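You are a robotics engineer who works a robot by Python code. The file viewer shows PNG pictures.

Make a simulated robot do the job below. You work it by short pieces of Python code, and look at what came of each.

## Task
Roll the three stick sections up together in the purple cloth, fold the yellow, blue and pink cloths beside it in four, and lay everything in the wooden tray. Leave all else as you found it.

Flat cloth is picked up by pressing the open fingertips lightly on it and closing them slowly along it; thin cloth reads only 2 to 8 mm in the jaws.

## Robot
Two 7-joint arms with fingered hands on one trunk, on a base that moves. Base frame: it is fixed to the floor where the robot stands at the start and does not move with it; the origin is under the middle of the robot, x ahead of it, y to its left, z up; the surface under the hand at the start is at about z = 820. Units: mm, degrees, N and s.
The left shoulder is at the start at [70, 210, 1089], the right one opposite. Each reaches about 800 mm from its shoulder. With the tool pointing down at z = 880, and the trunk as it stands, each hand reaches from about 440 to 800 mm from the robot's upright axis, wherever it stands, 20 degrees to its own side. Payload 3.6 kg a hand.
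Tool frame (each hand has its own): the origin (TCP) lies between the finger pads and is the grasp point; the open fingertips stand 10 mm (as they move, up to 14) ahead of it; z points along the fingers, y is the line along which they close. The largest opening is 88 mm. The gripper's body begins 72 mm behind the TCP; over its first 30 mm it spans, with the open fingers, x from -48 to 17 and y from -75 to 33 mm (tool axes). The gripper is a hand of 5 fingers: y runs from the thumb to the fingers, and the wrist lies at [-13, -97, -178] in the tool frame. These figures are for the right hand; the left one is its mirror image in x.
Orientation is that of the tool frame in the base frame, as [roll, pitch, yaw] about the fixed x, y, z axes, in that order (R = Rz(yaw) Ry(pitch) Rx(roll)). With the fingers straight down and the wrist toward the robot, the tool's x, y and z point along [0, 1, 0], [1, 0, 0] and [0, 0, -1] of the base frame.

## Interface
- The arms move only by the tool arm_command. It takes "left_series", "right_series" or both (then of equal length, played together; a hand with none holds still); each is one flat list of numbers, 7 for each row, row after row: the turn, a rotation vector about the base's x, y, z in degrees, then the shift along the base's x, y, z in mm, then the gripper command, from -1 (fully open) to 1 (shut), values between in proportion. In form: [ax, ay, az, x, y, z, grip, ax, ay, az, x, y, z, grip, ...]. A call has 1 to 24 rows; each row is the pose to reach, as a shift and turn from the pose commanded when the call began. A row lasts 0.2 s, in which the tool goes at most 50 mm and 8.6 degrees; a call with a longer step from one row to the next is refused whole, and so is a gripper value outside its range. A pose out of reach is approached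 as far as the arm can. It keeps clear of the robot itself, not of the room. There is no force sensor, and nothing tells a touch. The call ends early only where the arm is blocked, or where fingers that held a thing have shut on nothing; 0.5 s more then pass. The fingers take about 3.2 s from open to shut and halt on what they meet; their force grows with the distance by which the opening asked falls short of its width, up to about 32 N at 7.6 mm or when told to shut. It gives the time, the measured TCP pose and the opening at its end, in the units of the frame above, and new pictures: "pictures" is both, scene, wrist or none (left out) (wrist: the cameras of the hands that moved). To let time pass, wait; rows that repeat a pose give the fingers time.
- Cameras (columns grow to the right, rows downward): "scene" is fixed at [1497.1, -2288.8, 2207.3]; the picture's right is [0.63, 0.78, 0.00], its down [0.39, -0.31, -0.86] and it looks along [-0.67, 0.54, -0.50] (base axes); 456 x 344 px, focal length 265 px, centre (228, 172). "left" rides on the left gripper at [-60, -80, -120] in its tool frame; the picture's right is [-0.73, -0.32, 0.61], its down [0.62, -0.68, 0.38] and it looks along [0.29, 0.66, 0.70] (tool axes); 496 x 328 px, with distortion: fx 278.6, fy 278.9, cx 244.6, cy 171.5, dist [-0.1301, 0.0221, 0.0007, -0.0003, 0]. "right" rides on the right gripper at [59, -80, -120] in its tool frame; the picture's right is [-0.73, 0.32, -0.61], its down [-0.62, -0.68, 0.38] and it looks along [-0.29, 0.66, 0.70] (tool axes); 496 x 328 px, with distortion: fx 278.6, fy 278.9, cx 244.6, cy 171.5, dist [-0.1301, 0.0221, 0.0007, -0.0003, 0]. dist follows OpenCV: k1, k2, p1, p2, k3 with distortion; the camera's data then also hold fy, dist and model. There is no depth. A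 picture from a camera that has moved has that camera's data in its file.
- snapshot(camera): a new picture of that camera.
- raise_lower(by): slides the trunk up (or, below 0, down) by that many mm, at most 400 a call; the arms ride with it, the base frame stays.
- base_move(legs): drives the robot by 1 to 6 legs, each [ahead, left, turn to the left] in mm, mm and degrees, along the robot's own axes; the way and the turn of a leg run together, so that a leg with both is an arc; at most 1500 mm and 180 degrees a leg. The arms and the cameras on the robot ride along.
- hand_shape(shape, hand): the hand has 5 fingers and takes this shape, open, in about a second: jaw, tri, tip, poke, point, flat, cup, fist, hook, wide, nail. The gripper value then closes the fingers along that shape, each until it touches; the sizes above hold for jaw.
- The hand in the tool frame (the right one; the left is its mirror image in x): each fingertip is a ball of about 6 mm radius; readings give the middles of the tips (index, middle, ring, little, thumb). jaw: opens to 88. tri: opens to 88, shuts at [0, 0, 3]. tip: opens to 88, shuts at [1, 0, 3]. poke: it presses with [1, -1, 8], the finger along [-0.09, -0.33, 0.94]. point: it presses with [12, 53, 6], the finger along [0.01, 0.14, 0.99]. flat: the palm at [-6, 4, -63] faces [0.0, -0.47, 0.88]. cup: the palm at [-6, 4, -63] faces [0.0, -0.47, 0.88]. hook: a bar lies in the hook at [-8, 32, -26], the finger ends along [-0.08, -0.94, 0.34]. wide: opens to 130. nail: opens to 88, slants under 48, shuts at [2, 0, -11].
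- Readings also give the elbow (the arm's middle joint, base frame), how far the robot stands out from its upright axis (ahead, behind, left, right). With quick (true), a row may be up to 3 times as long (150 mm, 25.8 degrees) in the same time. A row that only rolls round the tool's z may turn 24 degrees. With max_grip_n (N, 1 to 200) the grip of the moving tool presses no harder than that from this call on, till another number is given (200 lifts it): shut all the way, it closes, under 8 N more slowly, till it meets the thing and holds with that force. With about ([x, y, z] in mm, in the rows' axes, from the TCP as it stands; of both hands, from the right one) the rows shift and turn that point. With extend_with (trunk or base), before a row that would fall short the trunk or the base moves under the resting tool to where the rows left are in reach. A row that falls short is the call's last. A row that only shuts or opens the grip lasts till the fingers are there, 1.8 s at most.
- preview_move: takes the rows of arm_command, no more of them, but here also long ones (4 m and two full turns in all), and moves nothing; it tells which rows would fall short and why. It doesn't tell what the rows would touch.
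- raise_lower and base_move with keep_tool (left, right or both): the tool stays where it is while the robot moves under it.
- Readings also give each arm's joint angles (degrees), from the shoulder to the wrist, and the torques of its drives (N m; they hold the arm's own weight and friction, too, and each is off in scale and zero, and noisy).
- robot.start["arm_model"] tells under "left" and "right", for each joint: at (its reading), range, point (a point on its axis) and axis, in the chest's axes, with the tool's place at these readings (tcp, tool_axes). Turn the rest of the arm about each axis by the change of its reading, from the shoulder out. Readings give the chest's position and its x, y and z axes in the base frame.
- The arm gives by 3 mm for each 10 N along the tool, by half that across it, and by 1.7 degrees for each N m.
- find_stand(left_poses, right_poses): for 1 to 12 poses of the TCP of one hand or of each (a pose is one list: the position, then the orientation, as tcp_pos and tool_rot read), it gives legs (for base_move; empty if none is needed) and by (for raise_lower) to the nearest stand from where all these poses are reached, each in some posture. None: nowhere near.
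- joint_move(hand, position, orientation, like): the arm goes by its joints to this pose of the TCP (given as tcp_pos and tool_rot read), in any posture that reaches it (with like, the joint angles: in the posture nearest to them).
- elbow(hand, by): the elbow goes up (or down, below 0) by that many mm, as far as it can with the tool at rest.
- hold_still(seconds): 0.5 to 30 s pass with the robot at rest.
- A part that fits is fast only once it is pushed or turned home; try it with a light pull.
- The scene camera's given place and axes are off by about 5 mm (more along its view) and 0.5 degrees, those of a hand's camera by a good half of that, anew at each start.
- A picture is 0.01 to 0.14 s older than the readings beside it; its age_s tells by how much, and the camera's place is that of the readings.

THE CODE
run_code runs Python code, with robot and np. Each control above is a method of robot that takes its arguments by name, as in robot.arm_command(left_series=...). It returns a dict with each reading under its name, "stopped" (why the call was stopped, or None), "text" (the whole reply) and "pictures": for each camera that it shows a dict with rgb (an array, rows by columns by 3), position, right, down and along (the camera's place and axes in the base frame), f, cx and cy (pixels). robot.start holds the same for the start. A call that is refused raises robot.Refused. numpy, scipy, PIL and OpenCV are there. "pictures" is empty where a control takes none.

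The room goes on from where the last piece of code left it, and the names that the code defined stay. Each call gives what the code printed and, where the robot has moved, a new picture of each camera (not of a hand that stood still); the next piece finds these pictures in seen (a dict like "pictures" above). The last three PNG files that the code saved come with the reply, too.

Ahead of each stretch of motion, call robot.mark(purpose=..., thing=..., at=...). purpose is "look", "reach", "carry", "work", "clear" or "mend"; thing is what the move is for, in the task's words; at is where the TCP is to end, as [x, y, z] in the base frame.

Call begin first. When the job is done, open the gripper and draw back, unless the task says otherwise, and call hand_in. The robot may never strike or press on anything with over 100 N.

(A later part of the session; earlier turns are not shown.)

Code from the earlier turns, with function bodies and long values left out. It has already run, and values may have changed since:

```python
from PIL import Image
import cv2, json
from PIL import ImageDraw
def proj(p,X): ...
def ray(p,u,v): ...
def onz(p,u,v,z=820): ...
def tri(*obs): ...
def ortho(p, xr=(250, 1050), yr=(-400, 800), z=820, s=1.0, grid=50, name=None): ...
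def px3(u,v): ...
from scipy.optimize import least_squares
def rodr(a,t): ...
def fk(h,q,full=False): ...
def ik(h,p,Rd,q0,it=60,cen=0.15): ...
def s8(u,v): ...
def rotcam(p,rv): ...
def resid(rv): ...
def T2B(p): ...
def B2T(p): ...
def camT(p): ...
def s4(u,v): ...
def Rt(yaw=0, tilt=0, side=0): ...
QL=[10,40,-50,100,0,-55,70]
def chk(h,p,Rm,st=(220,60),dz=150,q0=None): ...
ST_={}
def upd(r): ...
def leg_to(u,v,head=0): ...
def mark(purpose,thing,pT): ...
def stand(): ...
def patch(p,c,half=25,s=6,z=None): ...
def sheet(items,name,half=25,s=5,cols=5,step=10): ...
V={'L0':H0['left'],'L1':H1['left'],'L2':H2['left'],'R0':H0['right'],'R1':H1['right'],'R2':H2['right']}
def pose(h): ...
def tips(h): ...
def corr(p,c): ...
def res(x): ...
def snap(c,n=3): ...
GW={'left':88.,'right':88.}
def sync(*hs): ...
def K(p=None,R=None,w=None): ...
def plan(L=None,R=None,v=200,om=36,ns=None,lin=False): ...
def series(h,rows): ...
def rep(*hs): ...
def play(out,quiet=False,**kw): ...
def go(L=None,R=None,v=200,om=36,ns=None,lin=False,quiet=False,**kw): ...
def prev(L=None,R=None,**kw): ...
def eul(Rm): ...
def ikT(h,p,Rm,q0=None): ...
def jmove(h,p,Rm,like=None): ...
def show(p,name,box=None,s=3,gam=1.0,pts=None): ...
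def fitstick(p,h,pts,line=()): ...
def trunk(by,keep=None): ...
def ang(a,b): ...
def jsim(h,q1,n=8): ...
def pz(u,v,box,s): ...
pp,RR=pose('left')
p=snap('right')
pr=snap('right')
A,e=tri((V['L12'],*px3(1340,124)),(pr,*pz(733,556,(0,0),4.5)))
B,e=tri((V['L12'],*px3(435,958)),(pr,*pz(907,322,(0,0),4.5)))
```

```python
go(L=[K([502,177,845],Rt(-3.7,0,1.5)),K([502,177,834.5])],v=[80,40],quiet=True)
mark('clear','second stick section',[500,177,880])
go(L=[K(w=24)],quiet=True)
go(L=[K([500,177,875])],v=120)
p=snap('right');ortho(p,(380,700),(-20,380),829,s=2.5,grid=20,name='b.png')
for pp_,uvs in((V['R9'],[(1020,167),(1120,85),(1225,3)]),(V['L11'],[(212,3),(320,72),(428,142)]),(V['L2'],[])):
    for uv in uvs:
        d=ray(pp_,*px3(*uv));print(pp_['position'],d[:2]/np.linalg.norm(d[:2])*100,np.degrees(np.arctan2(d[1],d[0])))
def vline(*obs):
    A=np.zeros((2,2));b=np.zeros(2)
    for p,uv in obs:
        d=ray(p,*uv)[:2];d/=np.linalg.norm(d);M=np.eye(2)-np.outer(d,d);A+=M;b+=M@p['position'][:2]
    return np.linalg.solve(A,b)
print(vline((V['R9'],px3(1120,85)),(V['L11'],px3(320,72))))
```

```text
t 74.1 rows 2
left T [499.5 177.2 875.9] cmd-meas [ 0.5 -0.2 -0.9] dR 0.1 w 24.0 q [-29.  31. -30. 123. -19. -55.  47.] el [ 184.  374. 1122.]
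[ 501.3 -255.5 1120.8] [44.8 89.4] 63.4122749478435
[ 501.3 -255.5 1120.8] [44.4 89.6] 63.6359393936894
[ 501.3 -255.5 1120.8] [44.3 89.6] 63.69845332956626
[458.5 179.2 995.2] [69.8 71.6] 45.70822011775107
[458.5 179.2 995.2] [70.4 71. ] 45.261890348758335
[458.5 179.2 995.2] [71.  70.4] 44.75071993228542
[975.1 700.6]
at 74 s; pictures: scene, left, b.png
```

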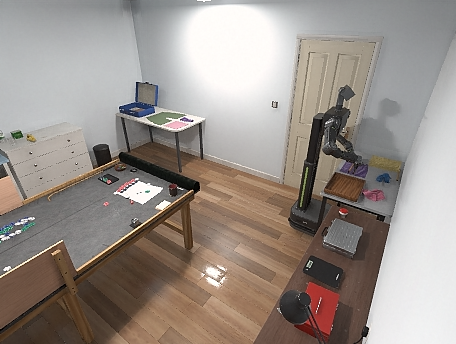

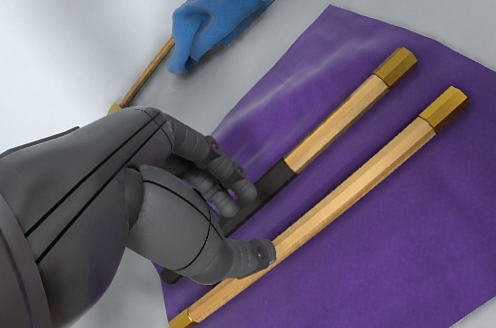

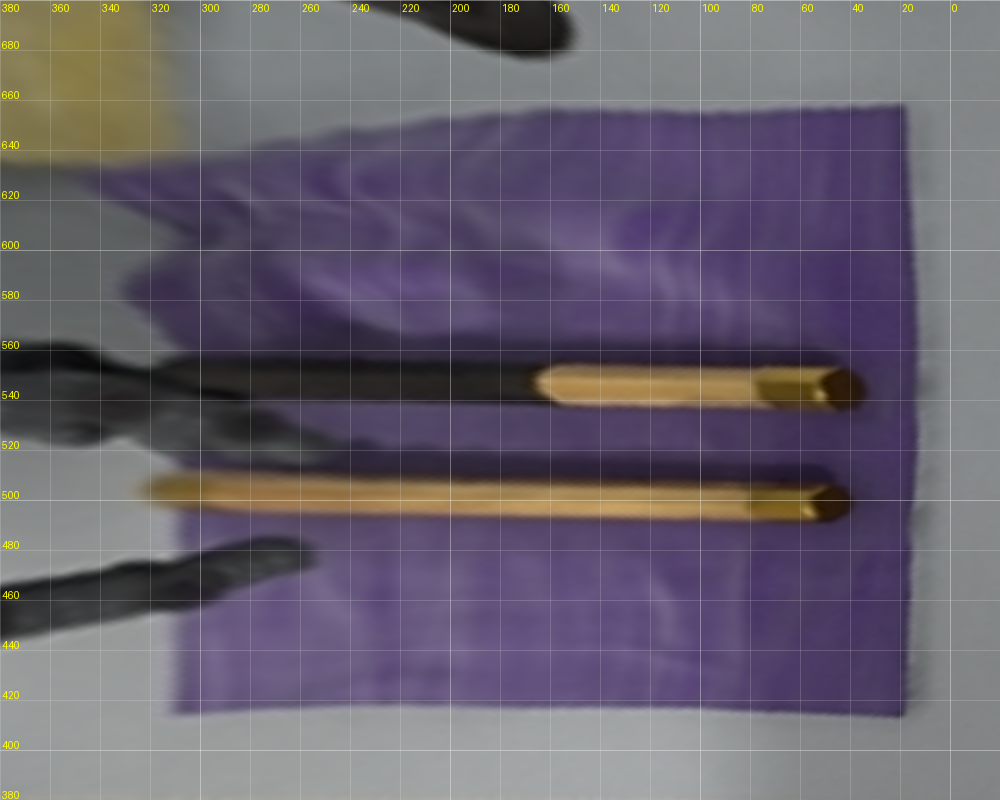

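```python
pp,RR=pose('left')
def side_view(p,c,Rm,xoff=5,yr=(-110,80),zr=(-130,20),s=5):
    ys=np.arange(yr[0],yr[1],1/s);zs=np.arange(zr[0],zr[1],1/s);Y,Z=np.meshgrid(ys,zs)
    X=c+np.stack([np.full_like(Y,xoff),Y,Z],-1)@Rm.T
    uv=proj(p,X).astype(np.float32);im=Image.fromarray(cv2.remap(np.ascontiguousarray((255*(p['rgb']/255.)**0.7).astype(np.uint8)),uv[...,0],uv[...,1],cv2.INTER_CUBIC));d=ImageDraw.Draw(im,'RGBA')
    for y in range(yr[0],yr[1],10):d.line([((y-yr[0])*s,0),((y-yr[0])*s,im.height)],fill=(255,255,0,120 if y==0 else 50));d.text(((y-yr[0])*s,0),str(y))
    for z in range(zr[0],zr[1],10):d.line([(0,(z-zr[0])*s),(im.width,(z-zr[0])*s)],fill=(255,255,0,120 if z==0 else 50));d.text((0,(z-zr[0])*s),str(z))
    return im
side_view(p,pp,RR,-5).save('a.png')
Sx=snap('scene',2)
for uv in (s8(1003,400),s8(1060,270),s8(1118,135)):
    d=ray(Sx,*uv);print(Sx['position']+d*(690-Sx['position'][1])/d[1])
print(vline((Sx,s8(1060,270)),(V['L11'],px3(320,72))),vline((Sx,s8(1060,270)),(V['R9'],px3(1120,85))))
```

```text
[956.  690.  836.5]
[ 960.4  690.  1037.2]
[ 963.4  690.  1230.9]
[960.2 685.5] [959.4 668.8]
at 74 s; pictures: a.png
```

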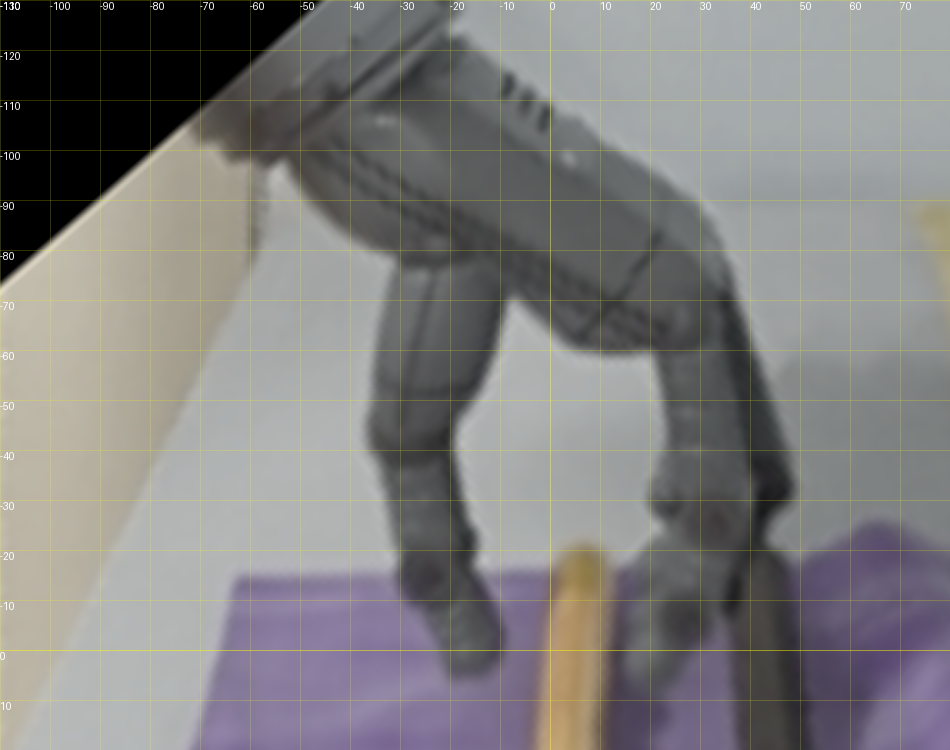

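```python
print(ikT('left',[896,281,931],Rt(0.8)))
mark('reach','third stick section',[896,281,832])
L_=[K([680,230,950],Rt(0),76),K([885,280,985],Rt(0.8),76)]
go(L=L_,v=220)
trunk(-100,'right')
p=snap('left');ortho(p,(780,1000),(100,460),828,s=3,grid=20,name='a.png')
print(ST_['left_fingertips'])
prev(L=[K([896,281,831],Rt(0.8))])
```

```text
(array([ 50.5,  25.7, -56. ,  45. ,  41.9, -39.6,  22.1]), np.float64(2.1268859807002749e-13), np.float64(1.7657648928601018e-14), array([ 524.1,  334. , 1200.5]))
t 76.6 rows 10
left T [884.6 279.6 986.2] cmd-meas [ 0.4  0.4 -1.2] dR 0.3 w 76.1 q [ 39.  23. -26.  64.  25. -59.  14.] el [ 495.  334. 1164.]
stand [ 220.1   16.2   -0.6 1270.1]
left T [884.6 279.9 886.4] cmd-meas [0. 0. 0.] dR 0.0 w 76.1 q [ 39.  23. -26.  64.  25. -59.  14.] el [ 495.  334. 1065.]
right T [ 575.2 -174.4 1000.5] cmd-meas [0. 0. 0.] dR 0.0 w 87.8 q [ 43.  78. -62. 124. 118. -48. -66.] el [ 358. -490. 1215.]
[[-4.8, 43.5, 2.6], [10.5, 42.6, 3.2], [22.5, 44.6, -0.1], [36.0, 43.7, -14.2], [-0.2, -43.9, 2.7]]
2 rows: every row is in reach
at 79 s; pictures: scene, left, a.png
```

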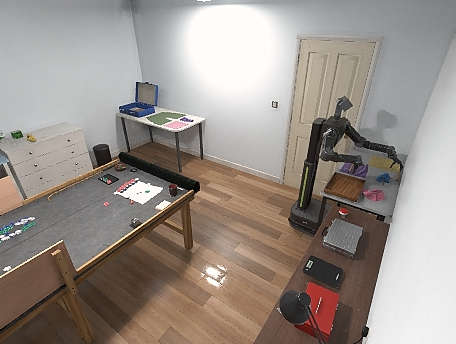

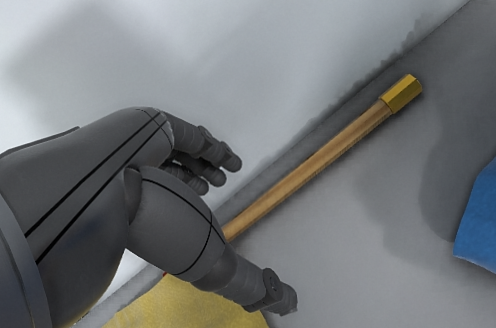

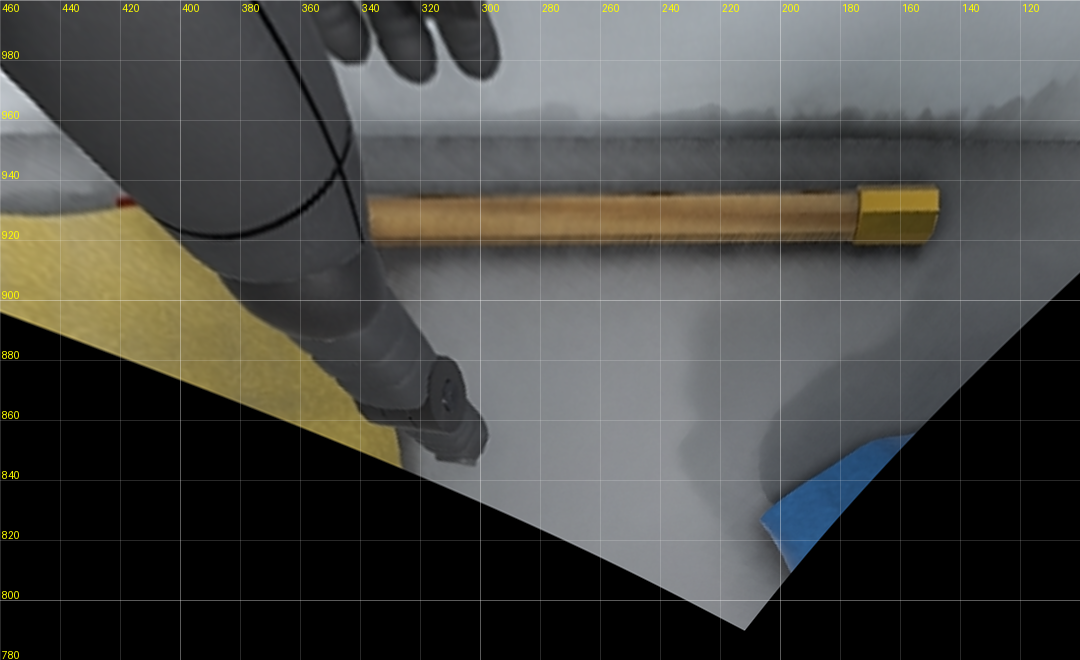

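```python
go(L=[K([897,279,850]),K([898,279,831])],v=[90,45])
go(L=[K(w=0)],ns=[12],lin=True,max_grip_n=10)
p=snap('left');ortho(p,(780,1000),(100,460),828,s=3,grid=20,name='a.png')
print(ST_['left_fingertips'])
```

```text
t 80.4 rows 6
left T [898.  279.2 831.5] cmd-meas [-0.  -0.2 -0.5] dR 0.2 w 75.9 q [ 43.  18. -27.  47.  25. -46.  10.] el [ 513.  308. 1070.]
STOPPED: stopped in row 5 (left hand): the held thing left the tool; the commanded pose is now the measured one
left T [897.8 278.7 831.3] cmd-meas [0. 0. 0.] dR 0.0 w 43.5 q [ 43.  18. -27.  46.  25. -46.  10.] el [ 512.  307. 1070.]
Traceback (most recent call last):
  File "code43", line 3, in <module>
    go(L=[K(w=0)],ns=[12],lin=True,max_grip_n=10)
    ~~^^^^^^^^^^^^^^^^^^^^^^^^^^^^^^^^^^^^^^^^^^^
  File "code13", line 64, in go
    def go(L=None,R=None,v=200,om=36,ns=None,lin=False,quiet=False,**kw): play(plan(L,R,v,om,ns,lin),quiet,**kw)
                                                                          ~~~~^^^^^^^^^^^^^^^^^^^^^^^^^^^^^^^^^^
  File "code13", line 62, in play
    sync(*out);rep(*out);raise RuntimeError('stopped: '+str(r['stopped']))
                         ^^^^^^^^^^^^^^^^^^^^^^^^^^^^^^^^^^^^^^^^^^^^^^^^^
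RuntimeError: stopped: stopped in row 5 (left hand): the held thing left the tool; the commanded pose is now the measured one
at 82 s; pictures: scene, left
```

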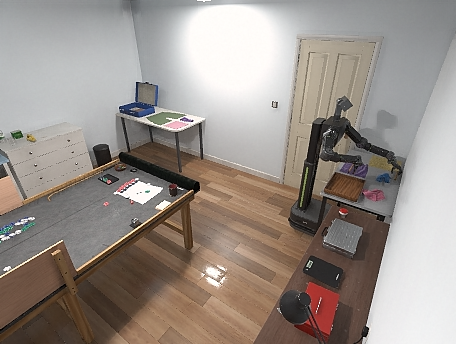

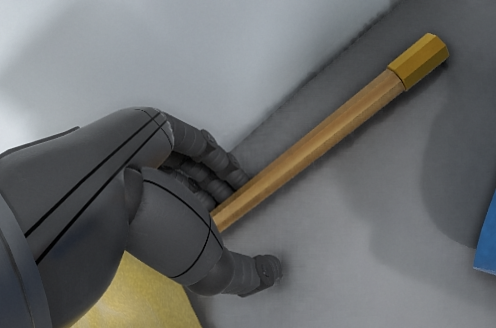

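```python
GW['left']=44
go(L=[K(w=0)],max_grip_n=10)
p=snap('left');ortho(p,(780,1000),(100,460),828,s=3,grid=20,name='a.png')
print(ST_['left_fingertips'])
```

```text
t 86.1 rows 1
left T [898.6 278.6 831.6] cmd-meas [-0.8  0.1 -0.3] dR 0.1 w 7.8 q [ 43.  18. -27.  46.  25. -46.  10.] el [ 513.  306. 1070.]
[[-5.6, 8.3, 4.9], [8.3, 7.4, 3.1], [22.7, 8.5, 0.3], [35.6, 4.1, -9.5], [0.1, -13.4, 2.5]]
at 86 s; pictures: scene, left, a.png
```

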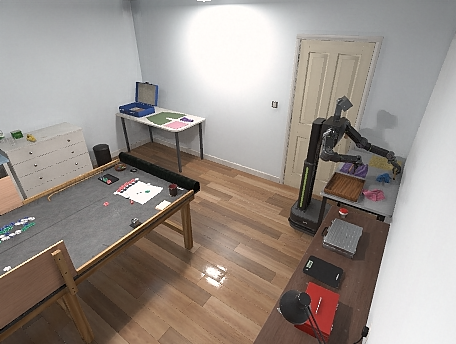

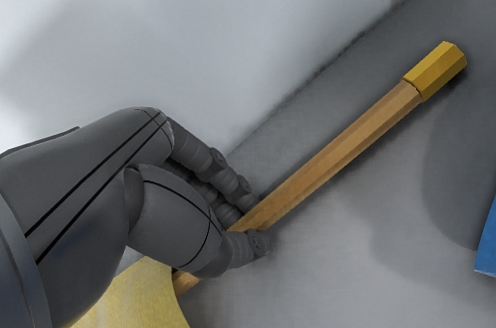

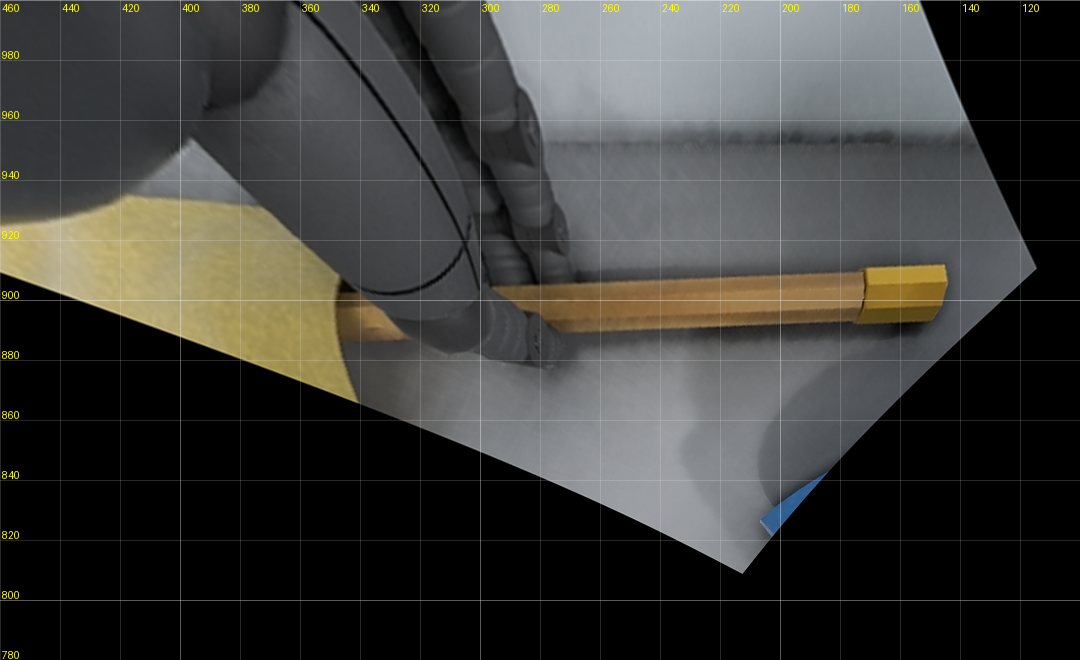

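```python
mark('carry','third stick section',[890,185,900])
go(L=[K([901,240,837]),K([903,190,842]),K([890,185,900])],v=[70,90,110])
p=snap('left');V['L13']=p;pp,RR=pose('left')
show(p,'c.png',gam=0.7,pts=[pp+RR@np.array([t,0,3]) for t in range(-133,135,20)])
def chk2(h,p,Rm,st,dz):
    q,ep,er,el=ik(h,np.array([p[0]-st[0],p[1]-st[1],p[2]-1089-dz]),Rm,QL);return q,ep,el+[st[0],st[1],1089+dz]
for st,dz in(((110,110),180),((110,110),230),((140,110),230)):
    print(st,dz)
    for u,t,z in((425,0,832),(560,30,850),(520,-25,842),(570,55,850),(600,-25,842),(650,55,850),(750,0,832)):
        o=[]
        for h,v in(('left',259),('right',89)):
            q,ep,el=chk2(h,[u,v,z],Rt(0,t),st,dz);o.append(f'{ep:.0f} {q.round()} el{el.round()}')
        print(u,t,*o)
```

```text
t 88.5 rows 9
left T [889.7 184.7 899.8] cmd-meas [0.3 0.3 0.2] dR 0.2 w 1.6 q [ 41.  14. -29.  66.  15. -64.  23.] el [ 511.  283. 1060.]
(110, 110) 180
425 0 0 [-11.  41. -43. 130. -11. -72.  60.] el[ 153.  506. 1026.] 0 [-23.  -1. -36. 120. -33. -70.  32.] el[ 81. -78. 977.]
560 30 0 [ 67.  40. -99.  95.  62. -66.  63.] el[ 410.  492. 1166.] 0 [  72.   18. -106.   86.   66.  -66.   76.] el[ 460. -171. 1169.]
520 -25 0 [ -9.  35. -41. 118. -38. -52.  71.] el[ 158.  481. 1009.] 0 [ -8.  10. -45. 108. -49. -56.  60.] el[ 154. -135.  964.]
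570 55 0 [  73.   24. -109.   63.  100.  -74.   37.] el[ 454.  419. 1178.] 0 [  71.    5. -108.   50.  101.  -76.   44.] el[ 466. -100. 1162.]
600 -25 0 [  5.  32. -43. 106. -28. -50.  68.] el[ 223.  467. 1003.] 0 [  7.  10. -47.  97. -40. -56.  62.] el[ 234. -134.  968.]
650 55 3 [ 66.   6. -87.  22.  85. -81.  16.] el[ 460.  323. 1147.] 10 [ 63.  -7. -71.  21.  66. -81.  27.] el[ 451.  -39. 1141.]
750 0 0 [ 46.  21. -59.  61.  25. -51.  43.] el[ 402.  406. 1077.] 0 [ 51.   3. -64.  48.  17. -53.  53.] el[ 424.  -90. 1085.]
(110, 110) 230
425 0 0 [-10.  40. -47. 120. -15. -64.  64.] el[ 155.  499. 1071.] 0 [-17.   6. -41. 111. -32. -66.  45.] el[ 108. -116. 1019.]
560 30 0 [ 56.  37. -91.  87.  56. -65.  59.] el[ 396.  478. 1173.] 0 [ 61.  17. -99.  78.  58. -66.  71.] el[ 440. -161. 1170.]
520 -25 0 [ -8.  33. -44. 107. -45. -46.  80.] el[ 160.  469. 1051.] 0 [ -6.  12. -49.  98. -54. -52.  73.] el[ 168. -141. 1014.]
570 55 0 [  65.   20. -104.   51.   95.  -73.   32.] el[ 445.  395. 1187.] 0 [ 62.  -1. -99.  34.  91. -77.  36.] el[ 445.  -65. 1170.]
600 -25 0 [  4.  29. -44.  96. -36. -43.  75.] el[ 221.  451. 1044.] 0 [  9.  10. -50.  86. -45. -51.  73.] el[ 242. -134. 1019.]
650 55 22 [ 59.   5. -68.  20.  64. -81.  14.] el[ 446.  317. 1169.] 40 [ 57.  -8. -62.  19.  54. -81.  25.] el[ 438.  -34. 1169.]
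750 0 0 [ 45.  15. -58.  48.  23. -41.  41.] el[ 401.  376. 1116.] 0 [ 50.  -5. -63.  28.  15. -40.  51.] el[ 420.  -47. 1137.]
(140, 110) 230
425 0 0 [-16.  41. -47. 123. -20. -64.  66.] el[ 161.  502. 1077.] 0 [-22.   7. -42. 114. -36. -65.  46.] el[ 111. -119. 1027.]
560 30 0 [ 55.  40. -92.  95.  53. -65.  64.] el[ 415.  492. 1172.] 0 [  62.   19. -102.   85.   56.  -67.   77.] el[ 468. -173. 1172.]
520 -25 0 [-13.  34. -44. 110. -50. -48.  82.] el[ 169.  475. 1057.] 0 [-10.  12. -49. 101. -58. -53.  74.] el[ 172. -144. 1016.]
570 55 0 [  65.   25. -106.   64.   93.  -71.   39.] el[ 468.  423. 1192.] 0 [  64.    6. -105.   51.   94.  -73.   46.] el[ 481. -104. 1177.]
600 -25 0 [ -0.  31. -44. 100. -39. -44.  77.] el[ 227.  458. 1045.] 0 [  3.  11. -49.  91. -48. -52.  73.] el[ 244. -137. 1015.]
650 55 5 [ 59.   4. -77.  18.  75. -81.  14.] el[ 476.  313. 1169.] 20 [ 57.  -8. -66.  19.  59. -81.  26.] el[ 466.  -33. 1166.]
750 0 0 [ 40.  21. -58.  61.  18. -46.  46.] el[ 409.  404. 1103.] 0 [ 44.   2. -63.  48.  10. -49.  56.] el[ 433.  -89. 1109.]
at 89 s; pictures: scene, left, c.png
```

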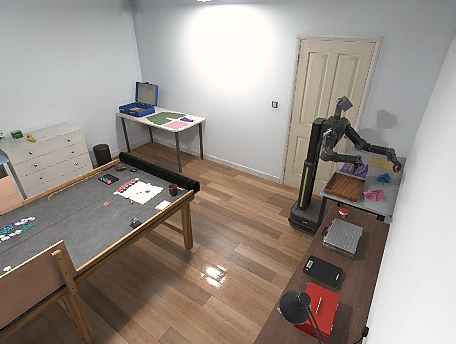

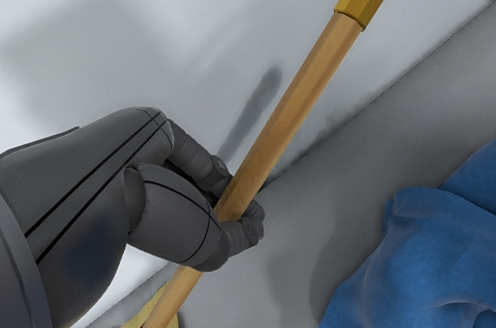

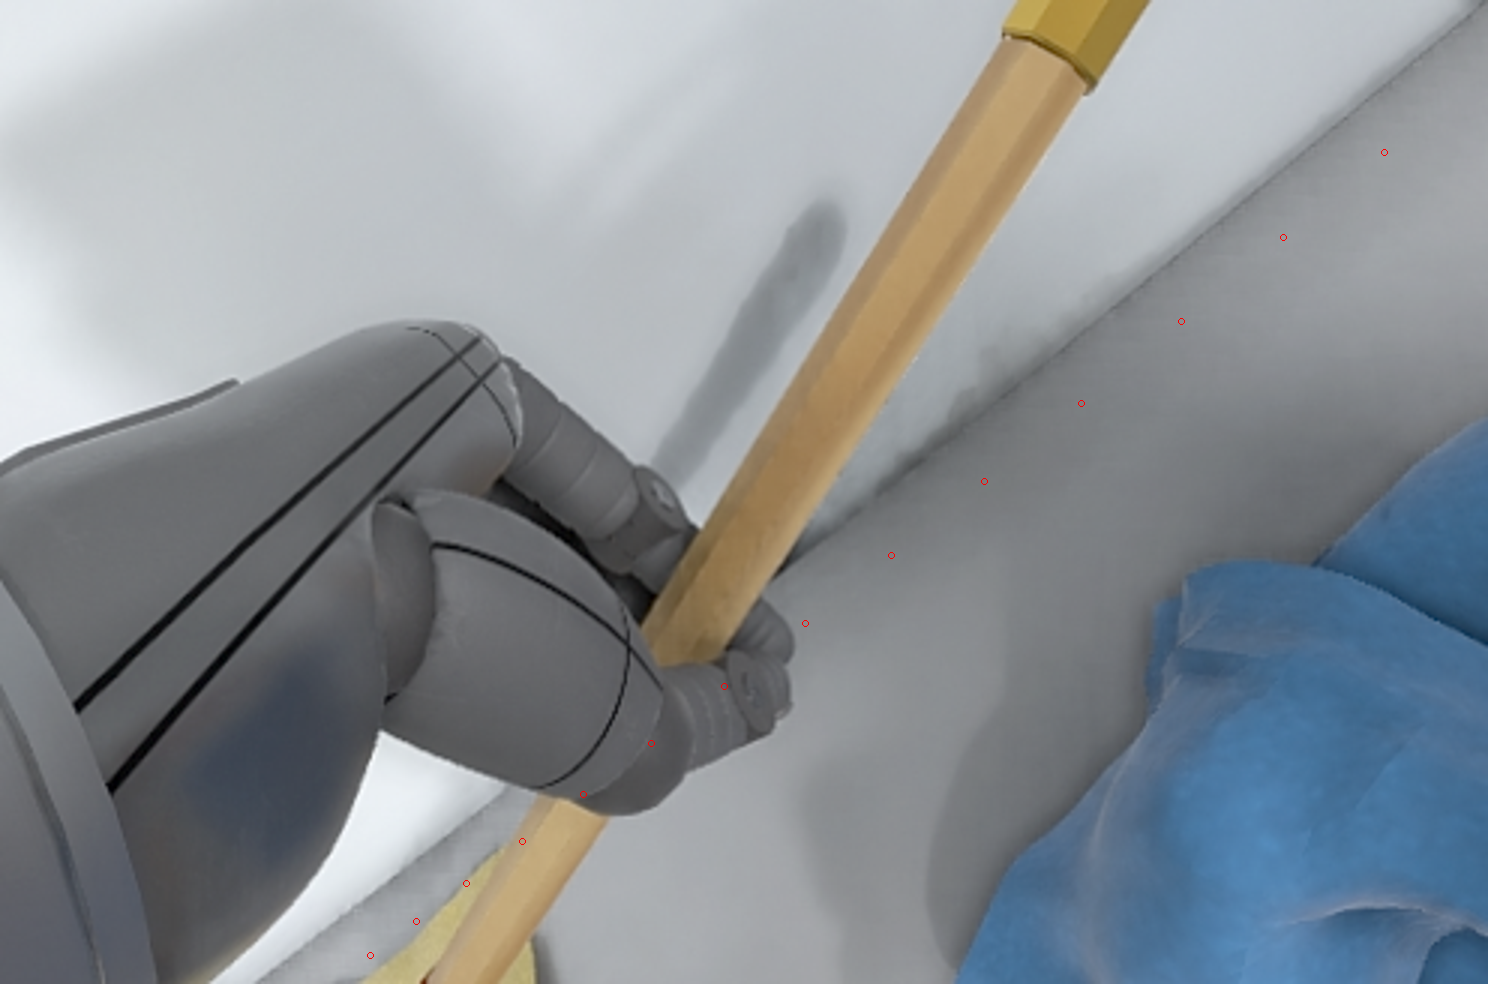

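```python
p=V['L13'];print(ST_['left_fingertips'])
for a,b in (((1007,40),(1088,92)),((700,530),(775,575)),((520,845),(575,875)),((440,955),(497,985))): print(round(ang(a,b),4), 14/ang(a,b))
p0=V['L12']
for a,b in (((1197,210),(1260,268)),((790,590),(845,645))):
    r1,r2=ray(p0,*px3(*a)),ray(p0,*px3(*b));print('ref',np.arccos(r1@r2))
def fit2(p,h,t0,uv0,lines,y0,z0,sg=4):
    pp,RR=pose(h)
    def model(x,t):
        d=np.array([1,x[3],x[4]]);d/=np.linalg.norm(d);return pp+(x[:3]+np.multiply.outer(t,d))@RR.T
    def res(x):
        r=list(proj(p,model(x,np.array([t0])))[0]-np.array(px3(*uv0)))
        c3=model(x,np.linspace(-130,200,1321));c=proj(p,c3)
        for a,b in lines:
            m=(np.array(px3(*a))+px3(*b))/2;i=np.linalg.norm(c-m,axis=1).argmin();r.append(np.linalg.norm(c[i]-m))
            n=np.cross(c3[-1]-c3[0],c3[i]-p['position']);n/=np.linalg.norm(n)
            w=abs((ray(p,*px3(*a))-ray(p,*px3(*b)))@n)*np.linalg.norm(c3[i]-p['position']);r.append((w-x[5])/0.4)
        return r+[(x[1]-y0)/sg,(x[2]-z0)/sg,x[0]/4,(x[5]-13)/1.5]
    s=least_squares(res,[0,y0,z0,-0.2,0.1,13.],diff_step=1e-2,x_scale=[1,1,1,.01,.01,1]);x=s.x
    print('off',x[:3],'yaw',-np.degrees(np.arctan(x[3])),'pitch',np.degrees(np.arctan(x[4])),'dia',x[5],s.fun.round(1));print(model(x,np.array([-133,137.])));return x
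x=fit2(p,'left',-108,(1048,62),[((1000,55),(1080,105)),((700,530),(775,575)),((520,845),(575,875)),((440,955),(497,985))],0.01,-10)
show(snap('scene',4),'b.png',(360,145,410,185),20)
show(snap('right'),'a.png',s=2)
```

```text
[[-3.9, 3.1, 3.3], [9.8, 0.5, 1.9], [22.8, 7.9, -0.9], [35.6, 4.1, -9.5], [-0.4, -4.8, 0.5]]
0.1004 139.50734784489734
0.1045 134.01386676184833
0.0695 201.57199995497962
0.0677 206.82318310570219
ref 0.0878509762203416
ref 0.09158040749846157
off [  4.3   0.5 -13.5] yaw 11.47643240279043 pitch 12.076066549337229 dia 13.421174587853763 [ 0.5  0.1  0.4 -0.3  0.5  2.2  1.3 -2.9  1.   1.1  0.1 -0.9  1.1  0.3]
[[917.7  61.7 940.3]
 [861.8 320.1 885.5]]
at 89 s; pictures: b.png, a.png
```

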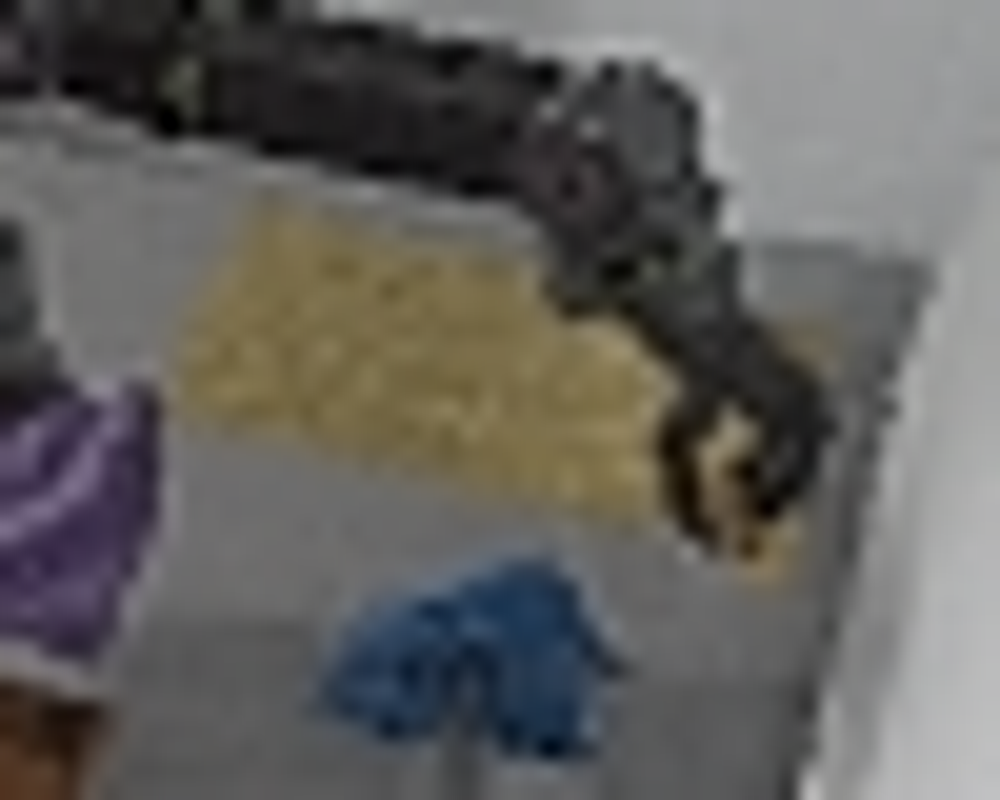

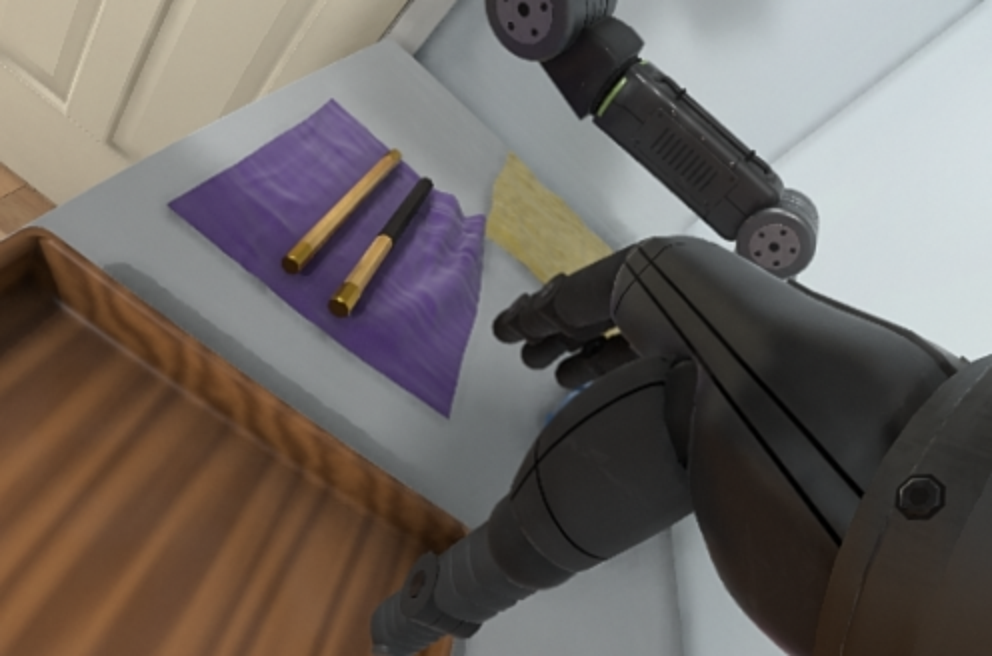

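```python
def base(u,v,head=0,keep=None):
    kw={'keep_tool':keep} if keep else {}
    upd(robot.base_move(legs=[leg_to(u,v,head)],**kw));sync();print('stand',stand());rep()
mark('carry','third stick section',[476,177,836])
trunk(40,'right')
base(120,105,0,'right')
go(L=[K([600,210,925],Rt(-8,0,9)),K([478,177,880],Rt(-11,0,11))],v=[190,130])
p=snap('left');V['L14']=p;pp,RR=pose('left');d=np.array([1,x[3],x[4]]);d/=np.linalg.norm(d)
show(p,'c.png',gam=0.7,pts=[pp+RR@(x[:3]+t*d) for t in range(-133,138,30)])
pr=snap('right');show(pr,'a.png',(0,0,330,220),4.5,gam=0.7,pts=[pp+RR@(x[:3]+t*d) for t in range(-133,138,30)])
```

```text
stand [ 220.1   16.2   -0.6 1309.6]
left T [890.4 185.1 939.1] cmd-meas [0. 0. 0.] dR 0.0 w 1.9 q [ 42.  14. -29.  66.  15. -64.  23.] el [ 512.  284. 1101.]
right T [ 575.2 -174.8  999.6] cmd-meas [0. 0. 0.] dR 0.0 w 87.8 q [ 40.  76. -66. 120. 117. -45. -71.] el [ 362. -486. 1239.]
stand [ 122.9  105.2    0.1 1309.6]
left T [789.7 279.  939.4] cmd-meas [0. 0. 0.] dR 0.0 w 1.9 q [ 42.  14. -29.  66.  15. -64.  23.] el [ 410.  375. 1101.]
right T [ 576.4 -176.   998.9] cmd-meas [0. 0. 0.] dR 0.0 w 87.8 q [ 44.  67. -59.  89. 126. -66. -86.] el [ 304. -379. 1219.]
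t 96.3 rows 12
left T [477.2 177.3 880.5] cmd-meas [ 0.8 -0.3 -0.5] dR 0.2 w 1.9 q [  83.   13. -141.  122.   20.  -81.  124.] el [ 490.  366. 1249.]
at 96 s; pictures: scene, left, c.png, a.png
```

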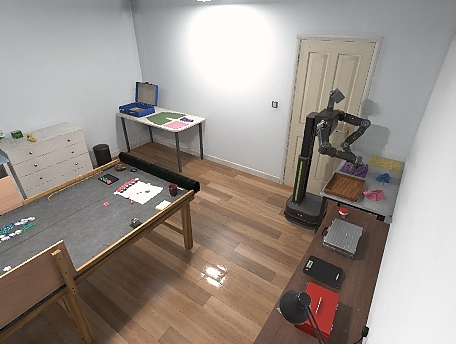

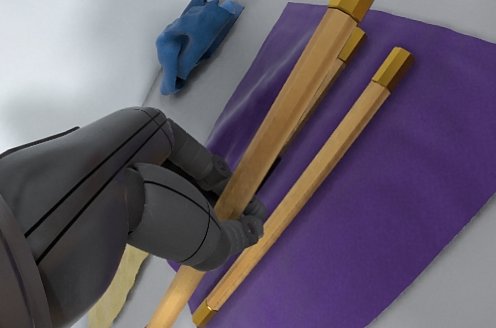

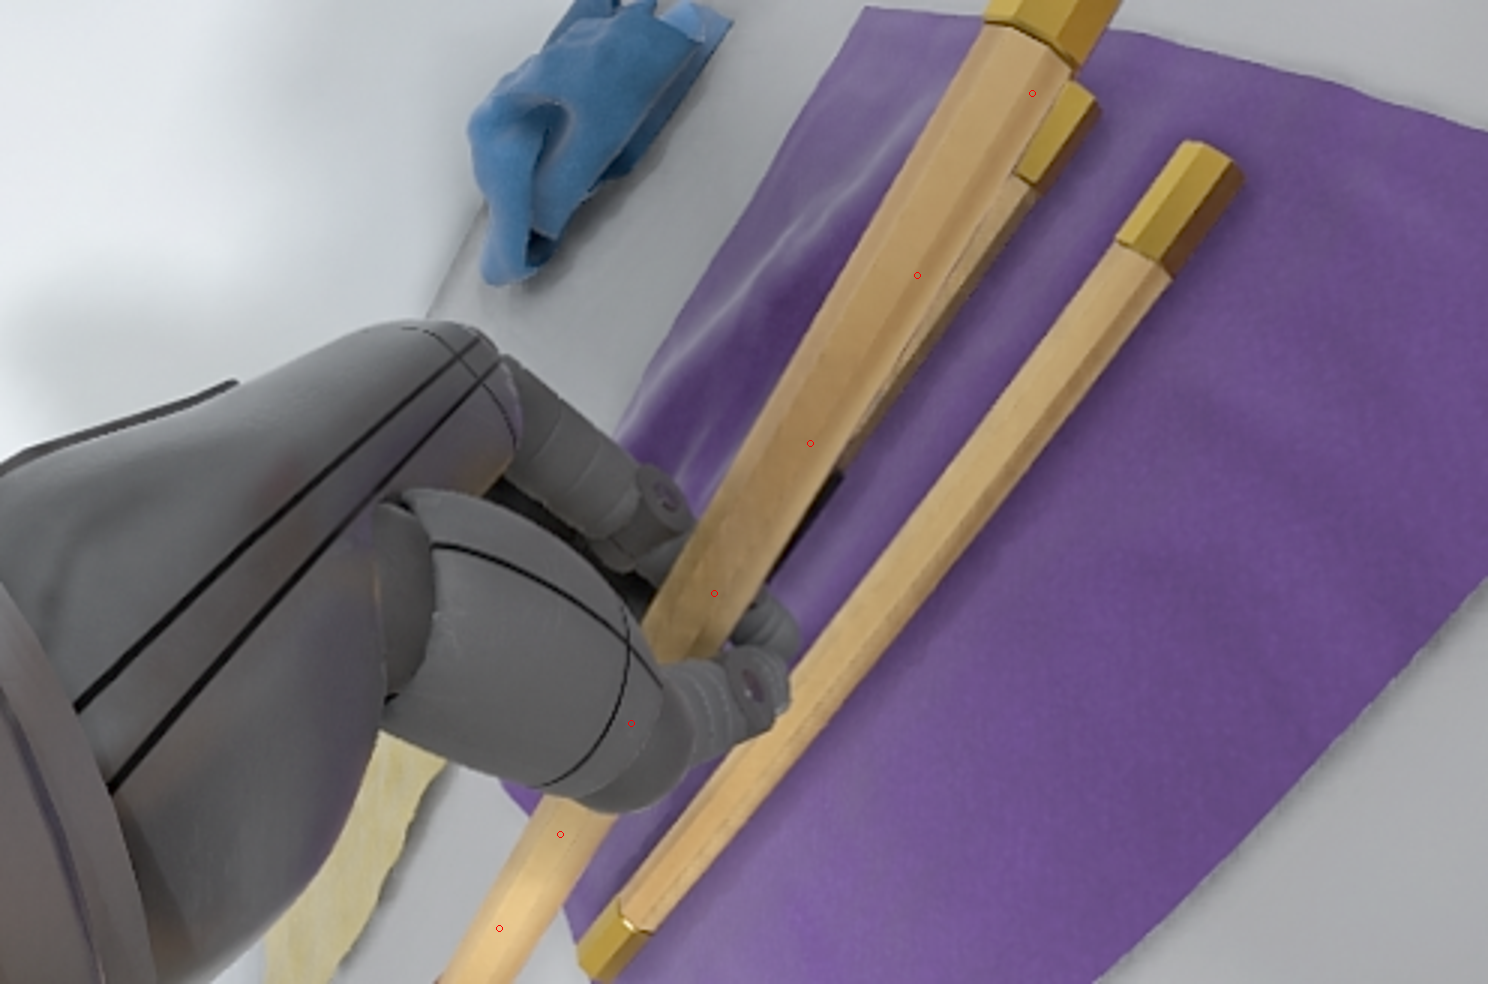

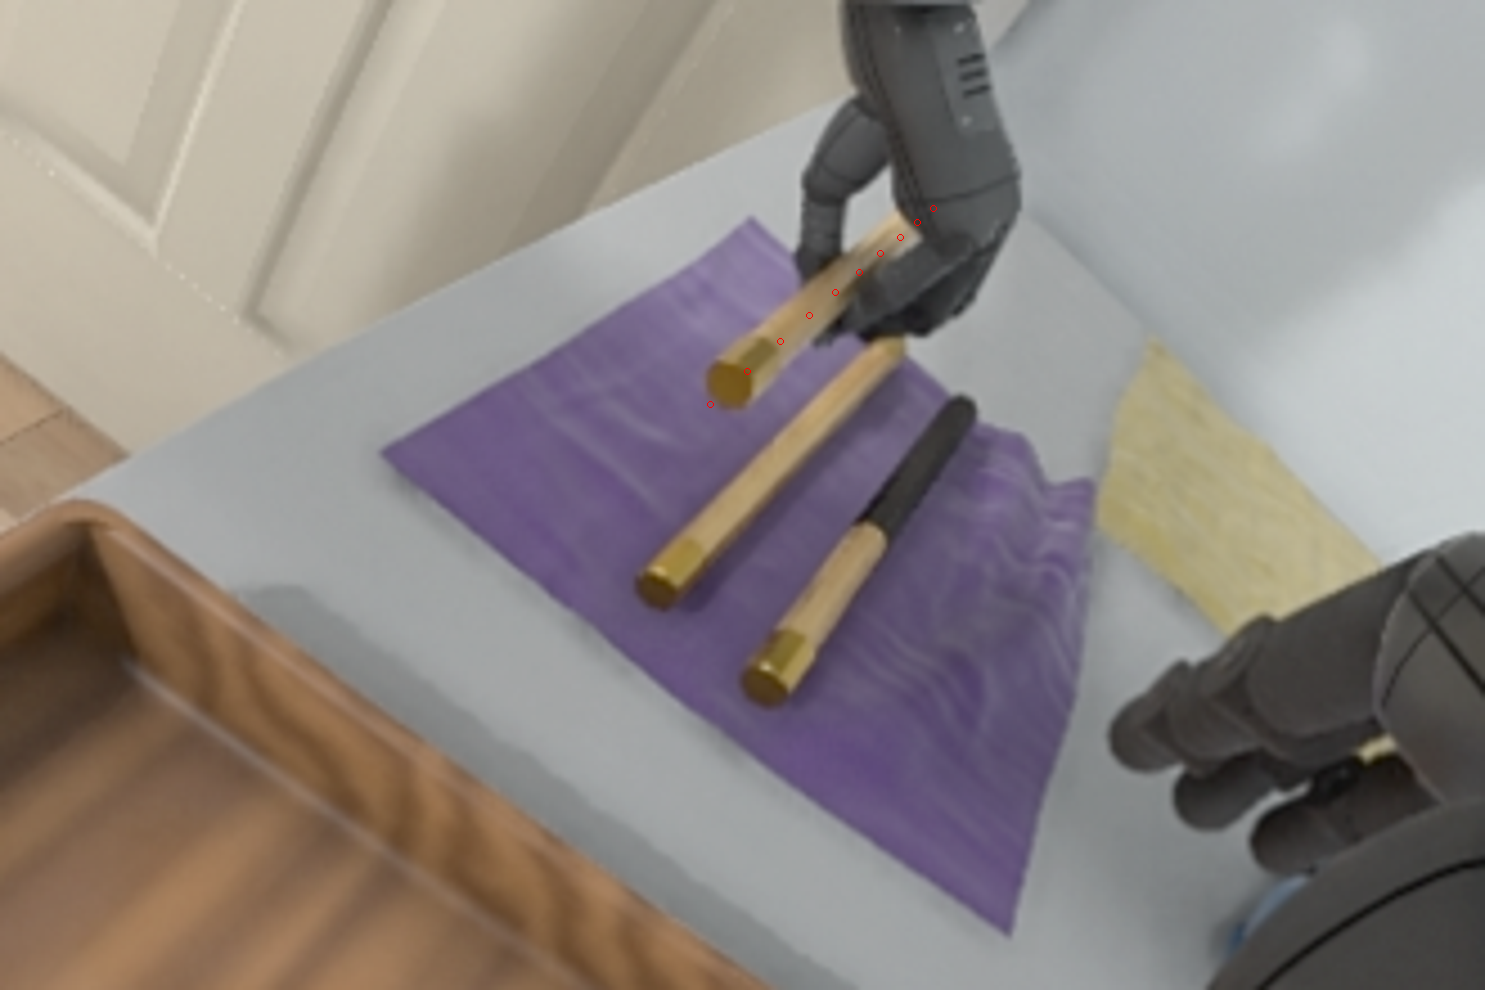

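```python
A,e=tri((V['L14'],*px3(1028,52)),(pr,*pz(762,357,(0,0),4.5)));print(A,e)
dv=float(np.clip(68-A[1],-15,15));print(dv)
go(L=[K([474,177+dv,850]),K([474,177+dv,834])],v=[90,40])
mark('clear','third stick section',[470,177,880])
go(L=[K(w=26)],ns=[5],lin=True,quiet=True)
go(L=[K([471,180+dv,878],Rt(-7,0,6))],v=110)
p=snap('right');ortho(p,(380,700),(-20,380),829,s=2.5,grid=20,name='b.png')
p=snap('left');ortho(p,(380,700),(-20,380),829,s=2.5,grid=20,name='a.png')
```

```text
[478.6  73.6 903.5] [1.721362679219053, 1.7213626792190684]
-5.637568124720147
t 97.6 rows 4
left T [473.  171.8 834.7] cmd-meas [ 1.  -0.4 -0.7] dR 0.2 w 0.5 q [  73.   13. -139.  114.   15.  -80.  121.] el [ 476.  368. 1201.]
t 101.2 rows 3
left T [470.8 174.5 878.6] cmd-meas [ 0.2 -0.1 -0.6] dR 0.2 w 26.5 q [  80.   16. -139.  123.   17.  -81.  127.] el [ 483.  383. 1237.]
at 101 s; pictures: scene, left, b.png, a.png
```

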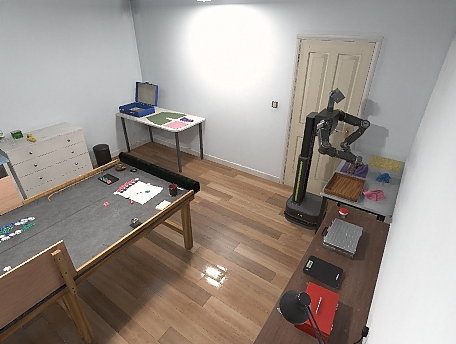

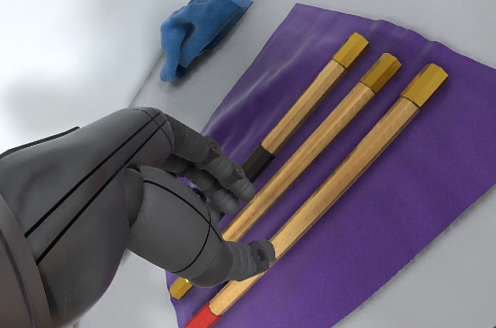

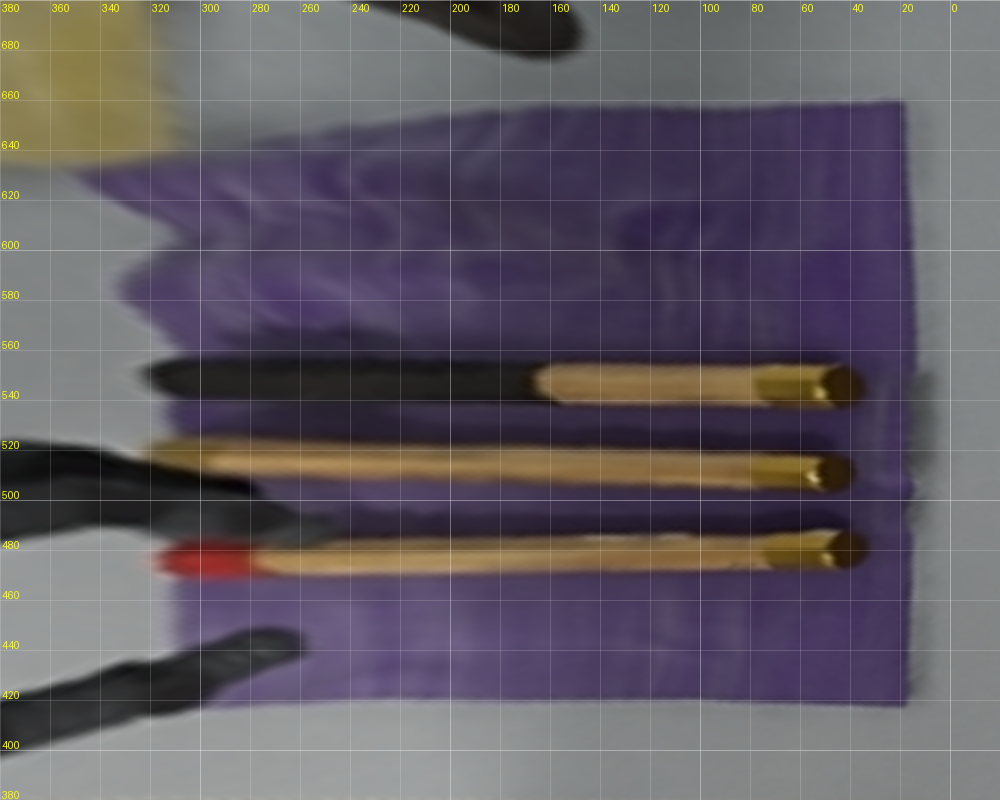

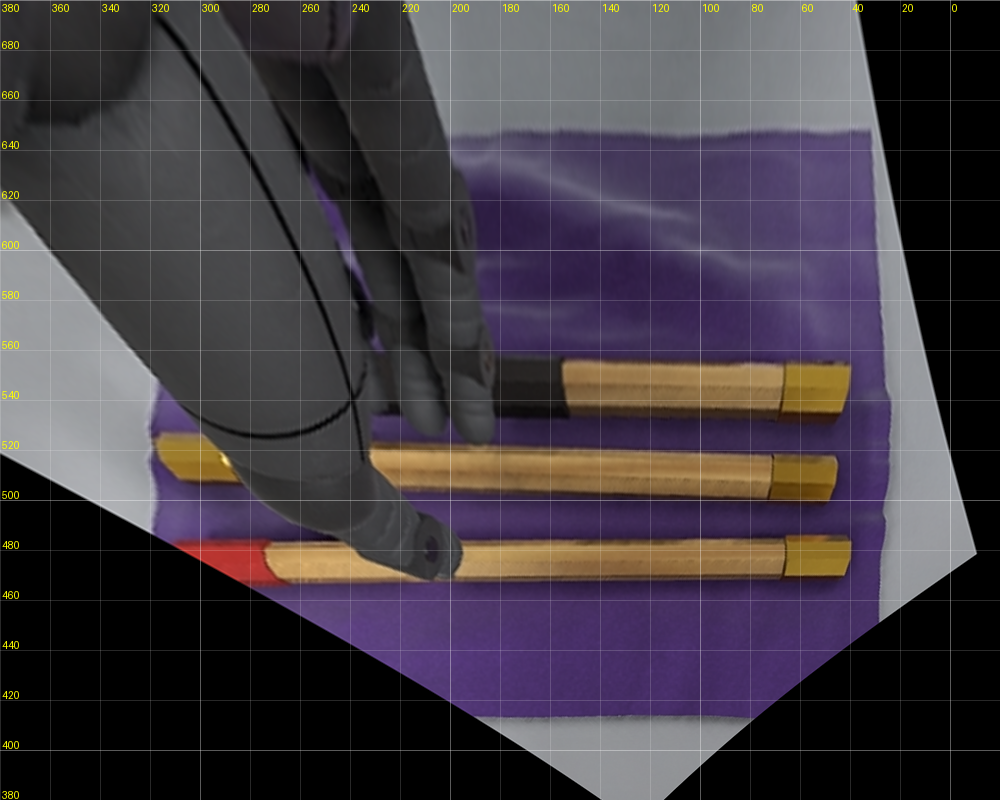

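```python
mark('reach','near edge of the purple cloth',[434,86,830])
L_=[K([455,225,885],Rt(-3,0,3),24),K([436,262,872],Rt(0)),K([434,262,848],Rt(0))]
R_=[K([490,-20,940],Rt(40,-6),24),K([438,84,875],Rt(0)),K([434,86,848],Rt(0))]
prev(L=L_,R=R_)
prev(L=L_+[K([434,262,829]),K([445,262,829]),K([480,262,862],Rt(0,15)),K([570,262,852],Rt(0,40))],R=R_+[K([434,86,829]),K([445,86,829]),K([480,86,862],Rt(0,15)),K([570,86,852],Rt(0,40))])
```

```text
14 rows: every row is in reach
23 rows: right hand would fall short: row 19, 20, 21, 22, 23 (row 19: the arm would meet the robot's body; short by 10.0 mm and 3.0 degrees; another posture of the arm reaches the last pose; with extend_with the robot looks for a place from which the rows are in reach)
at 101 s; pictures: scene
```

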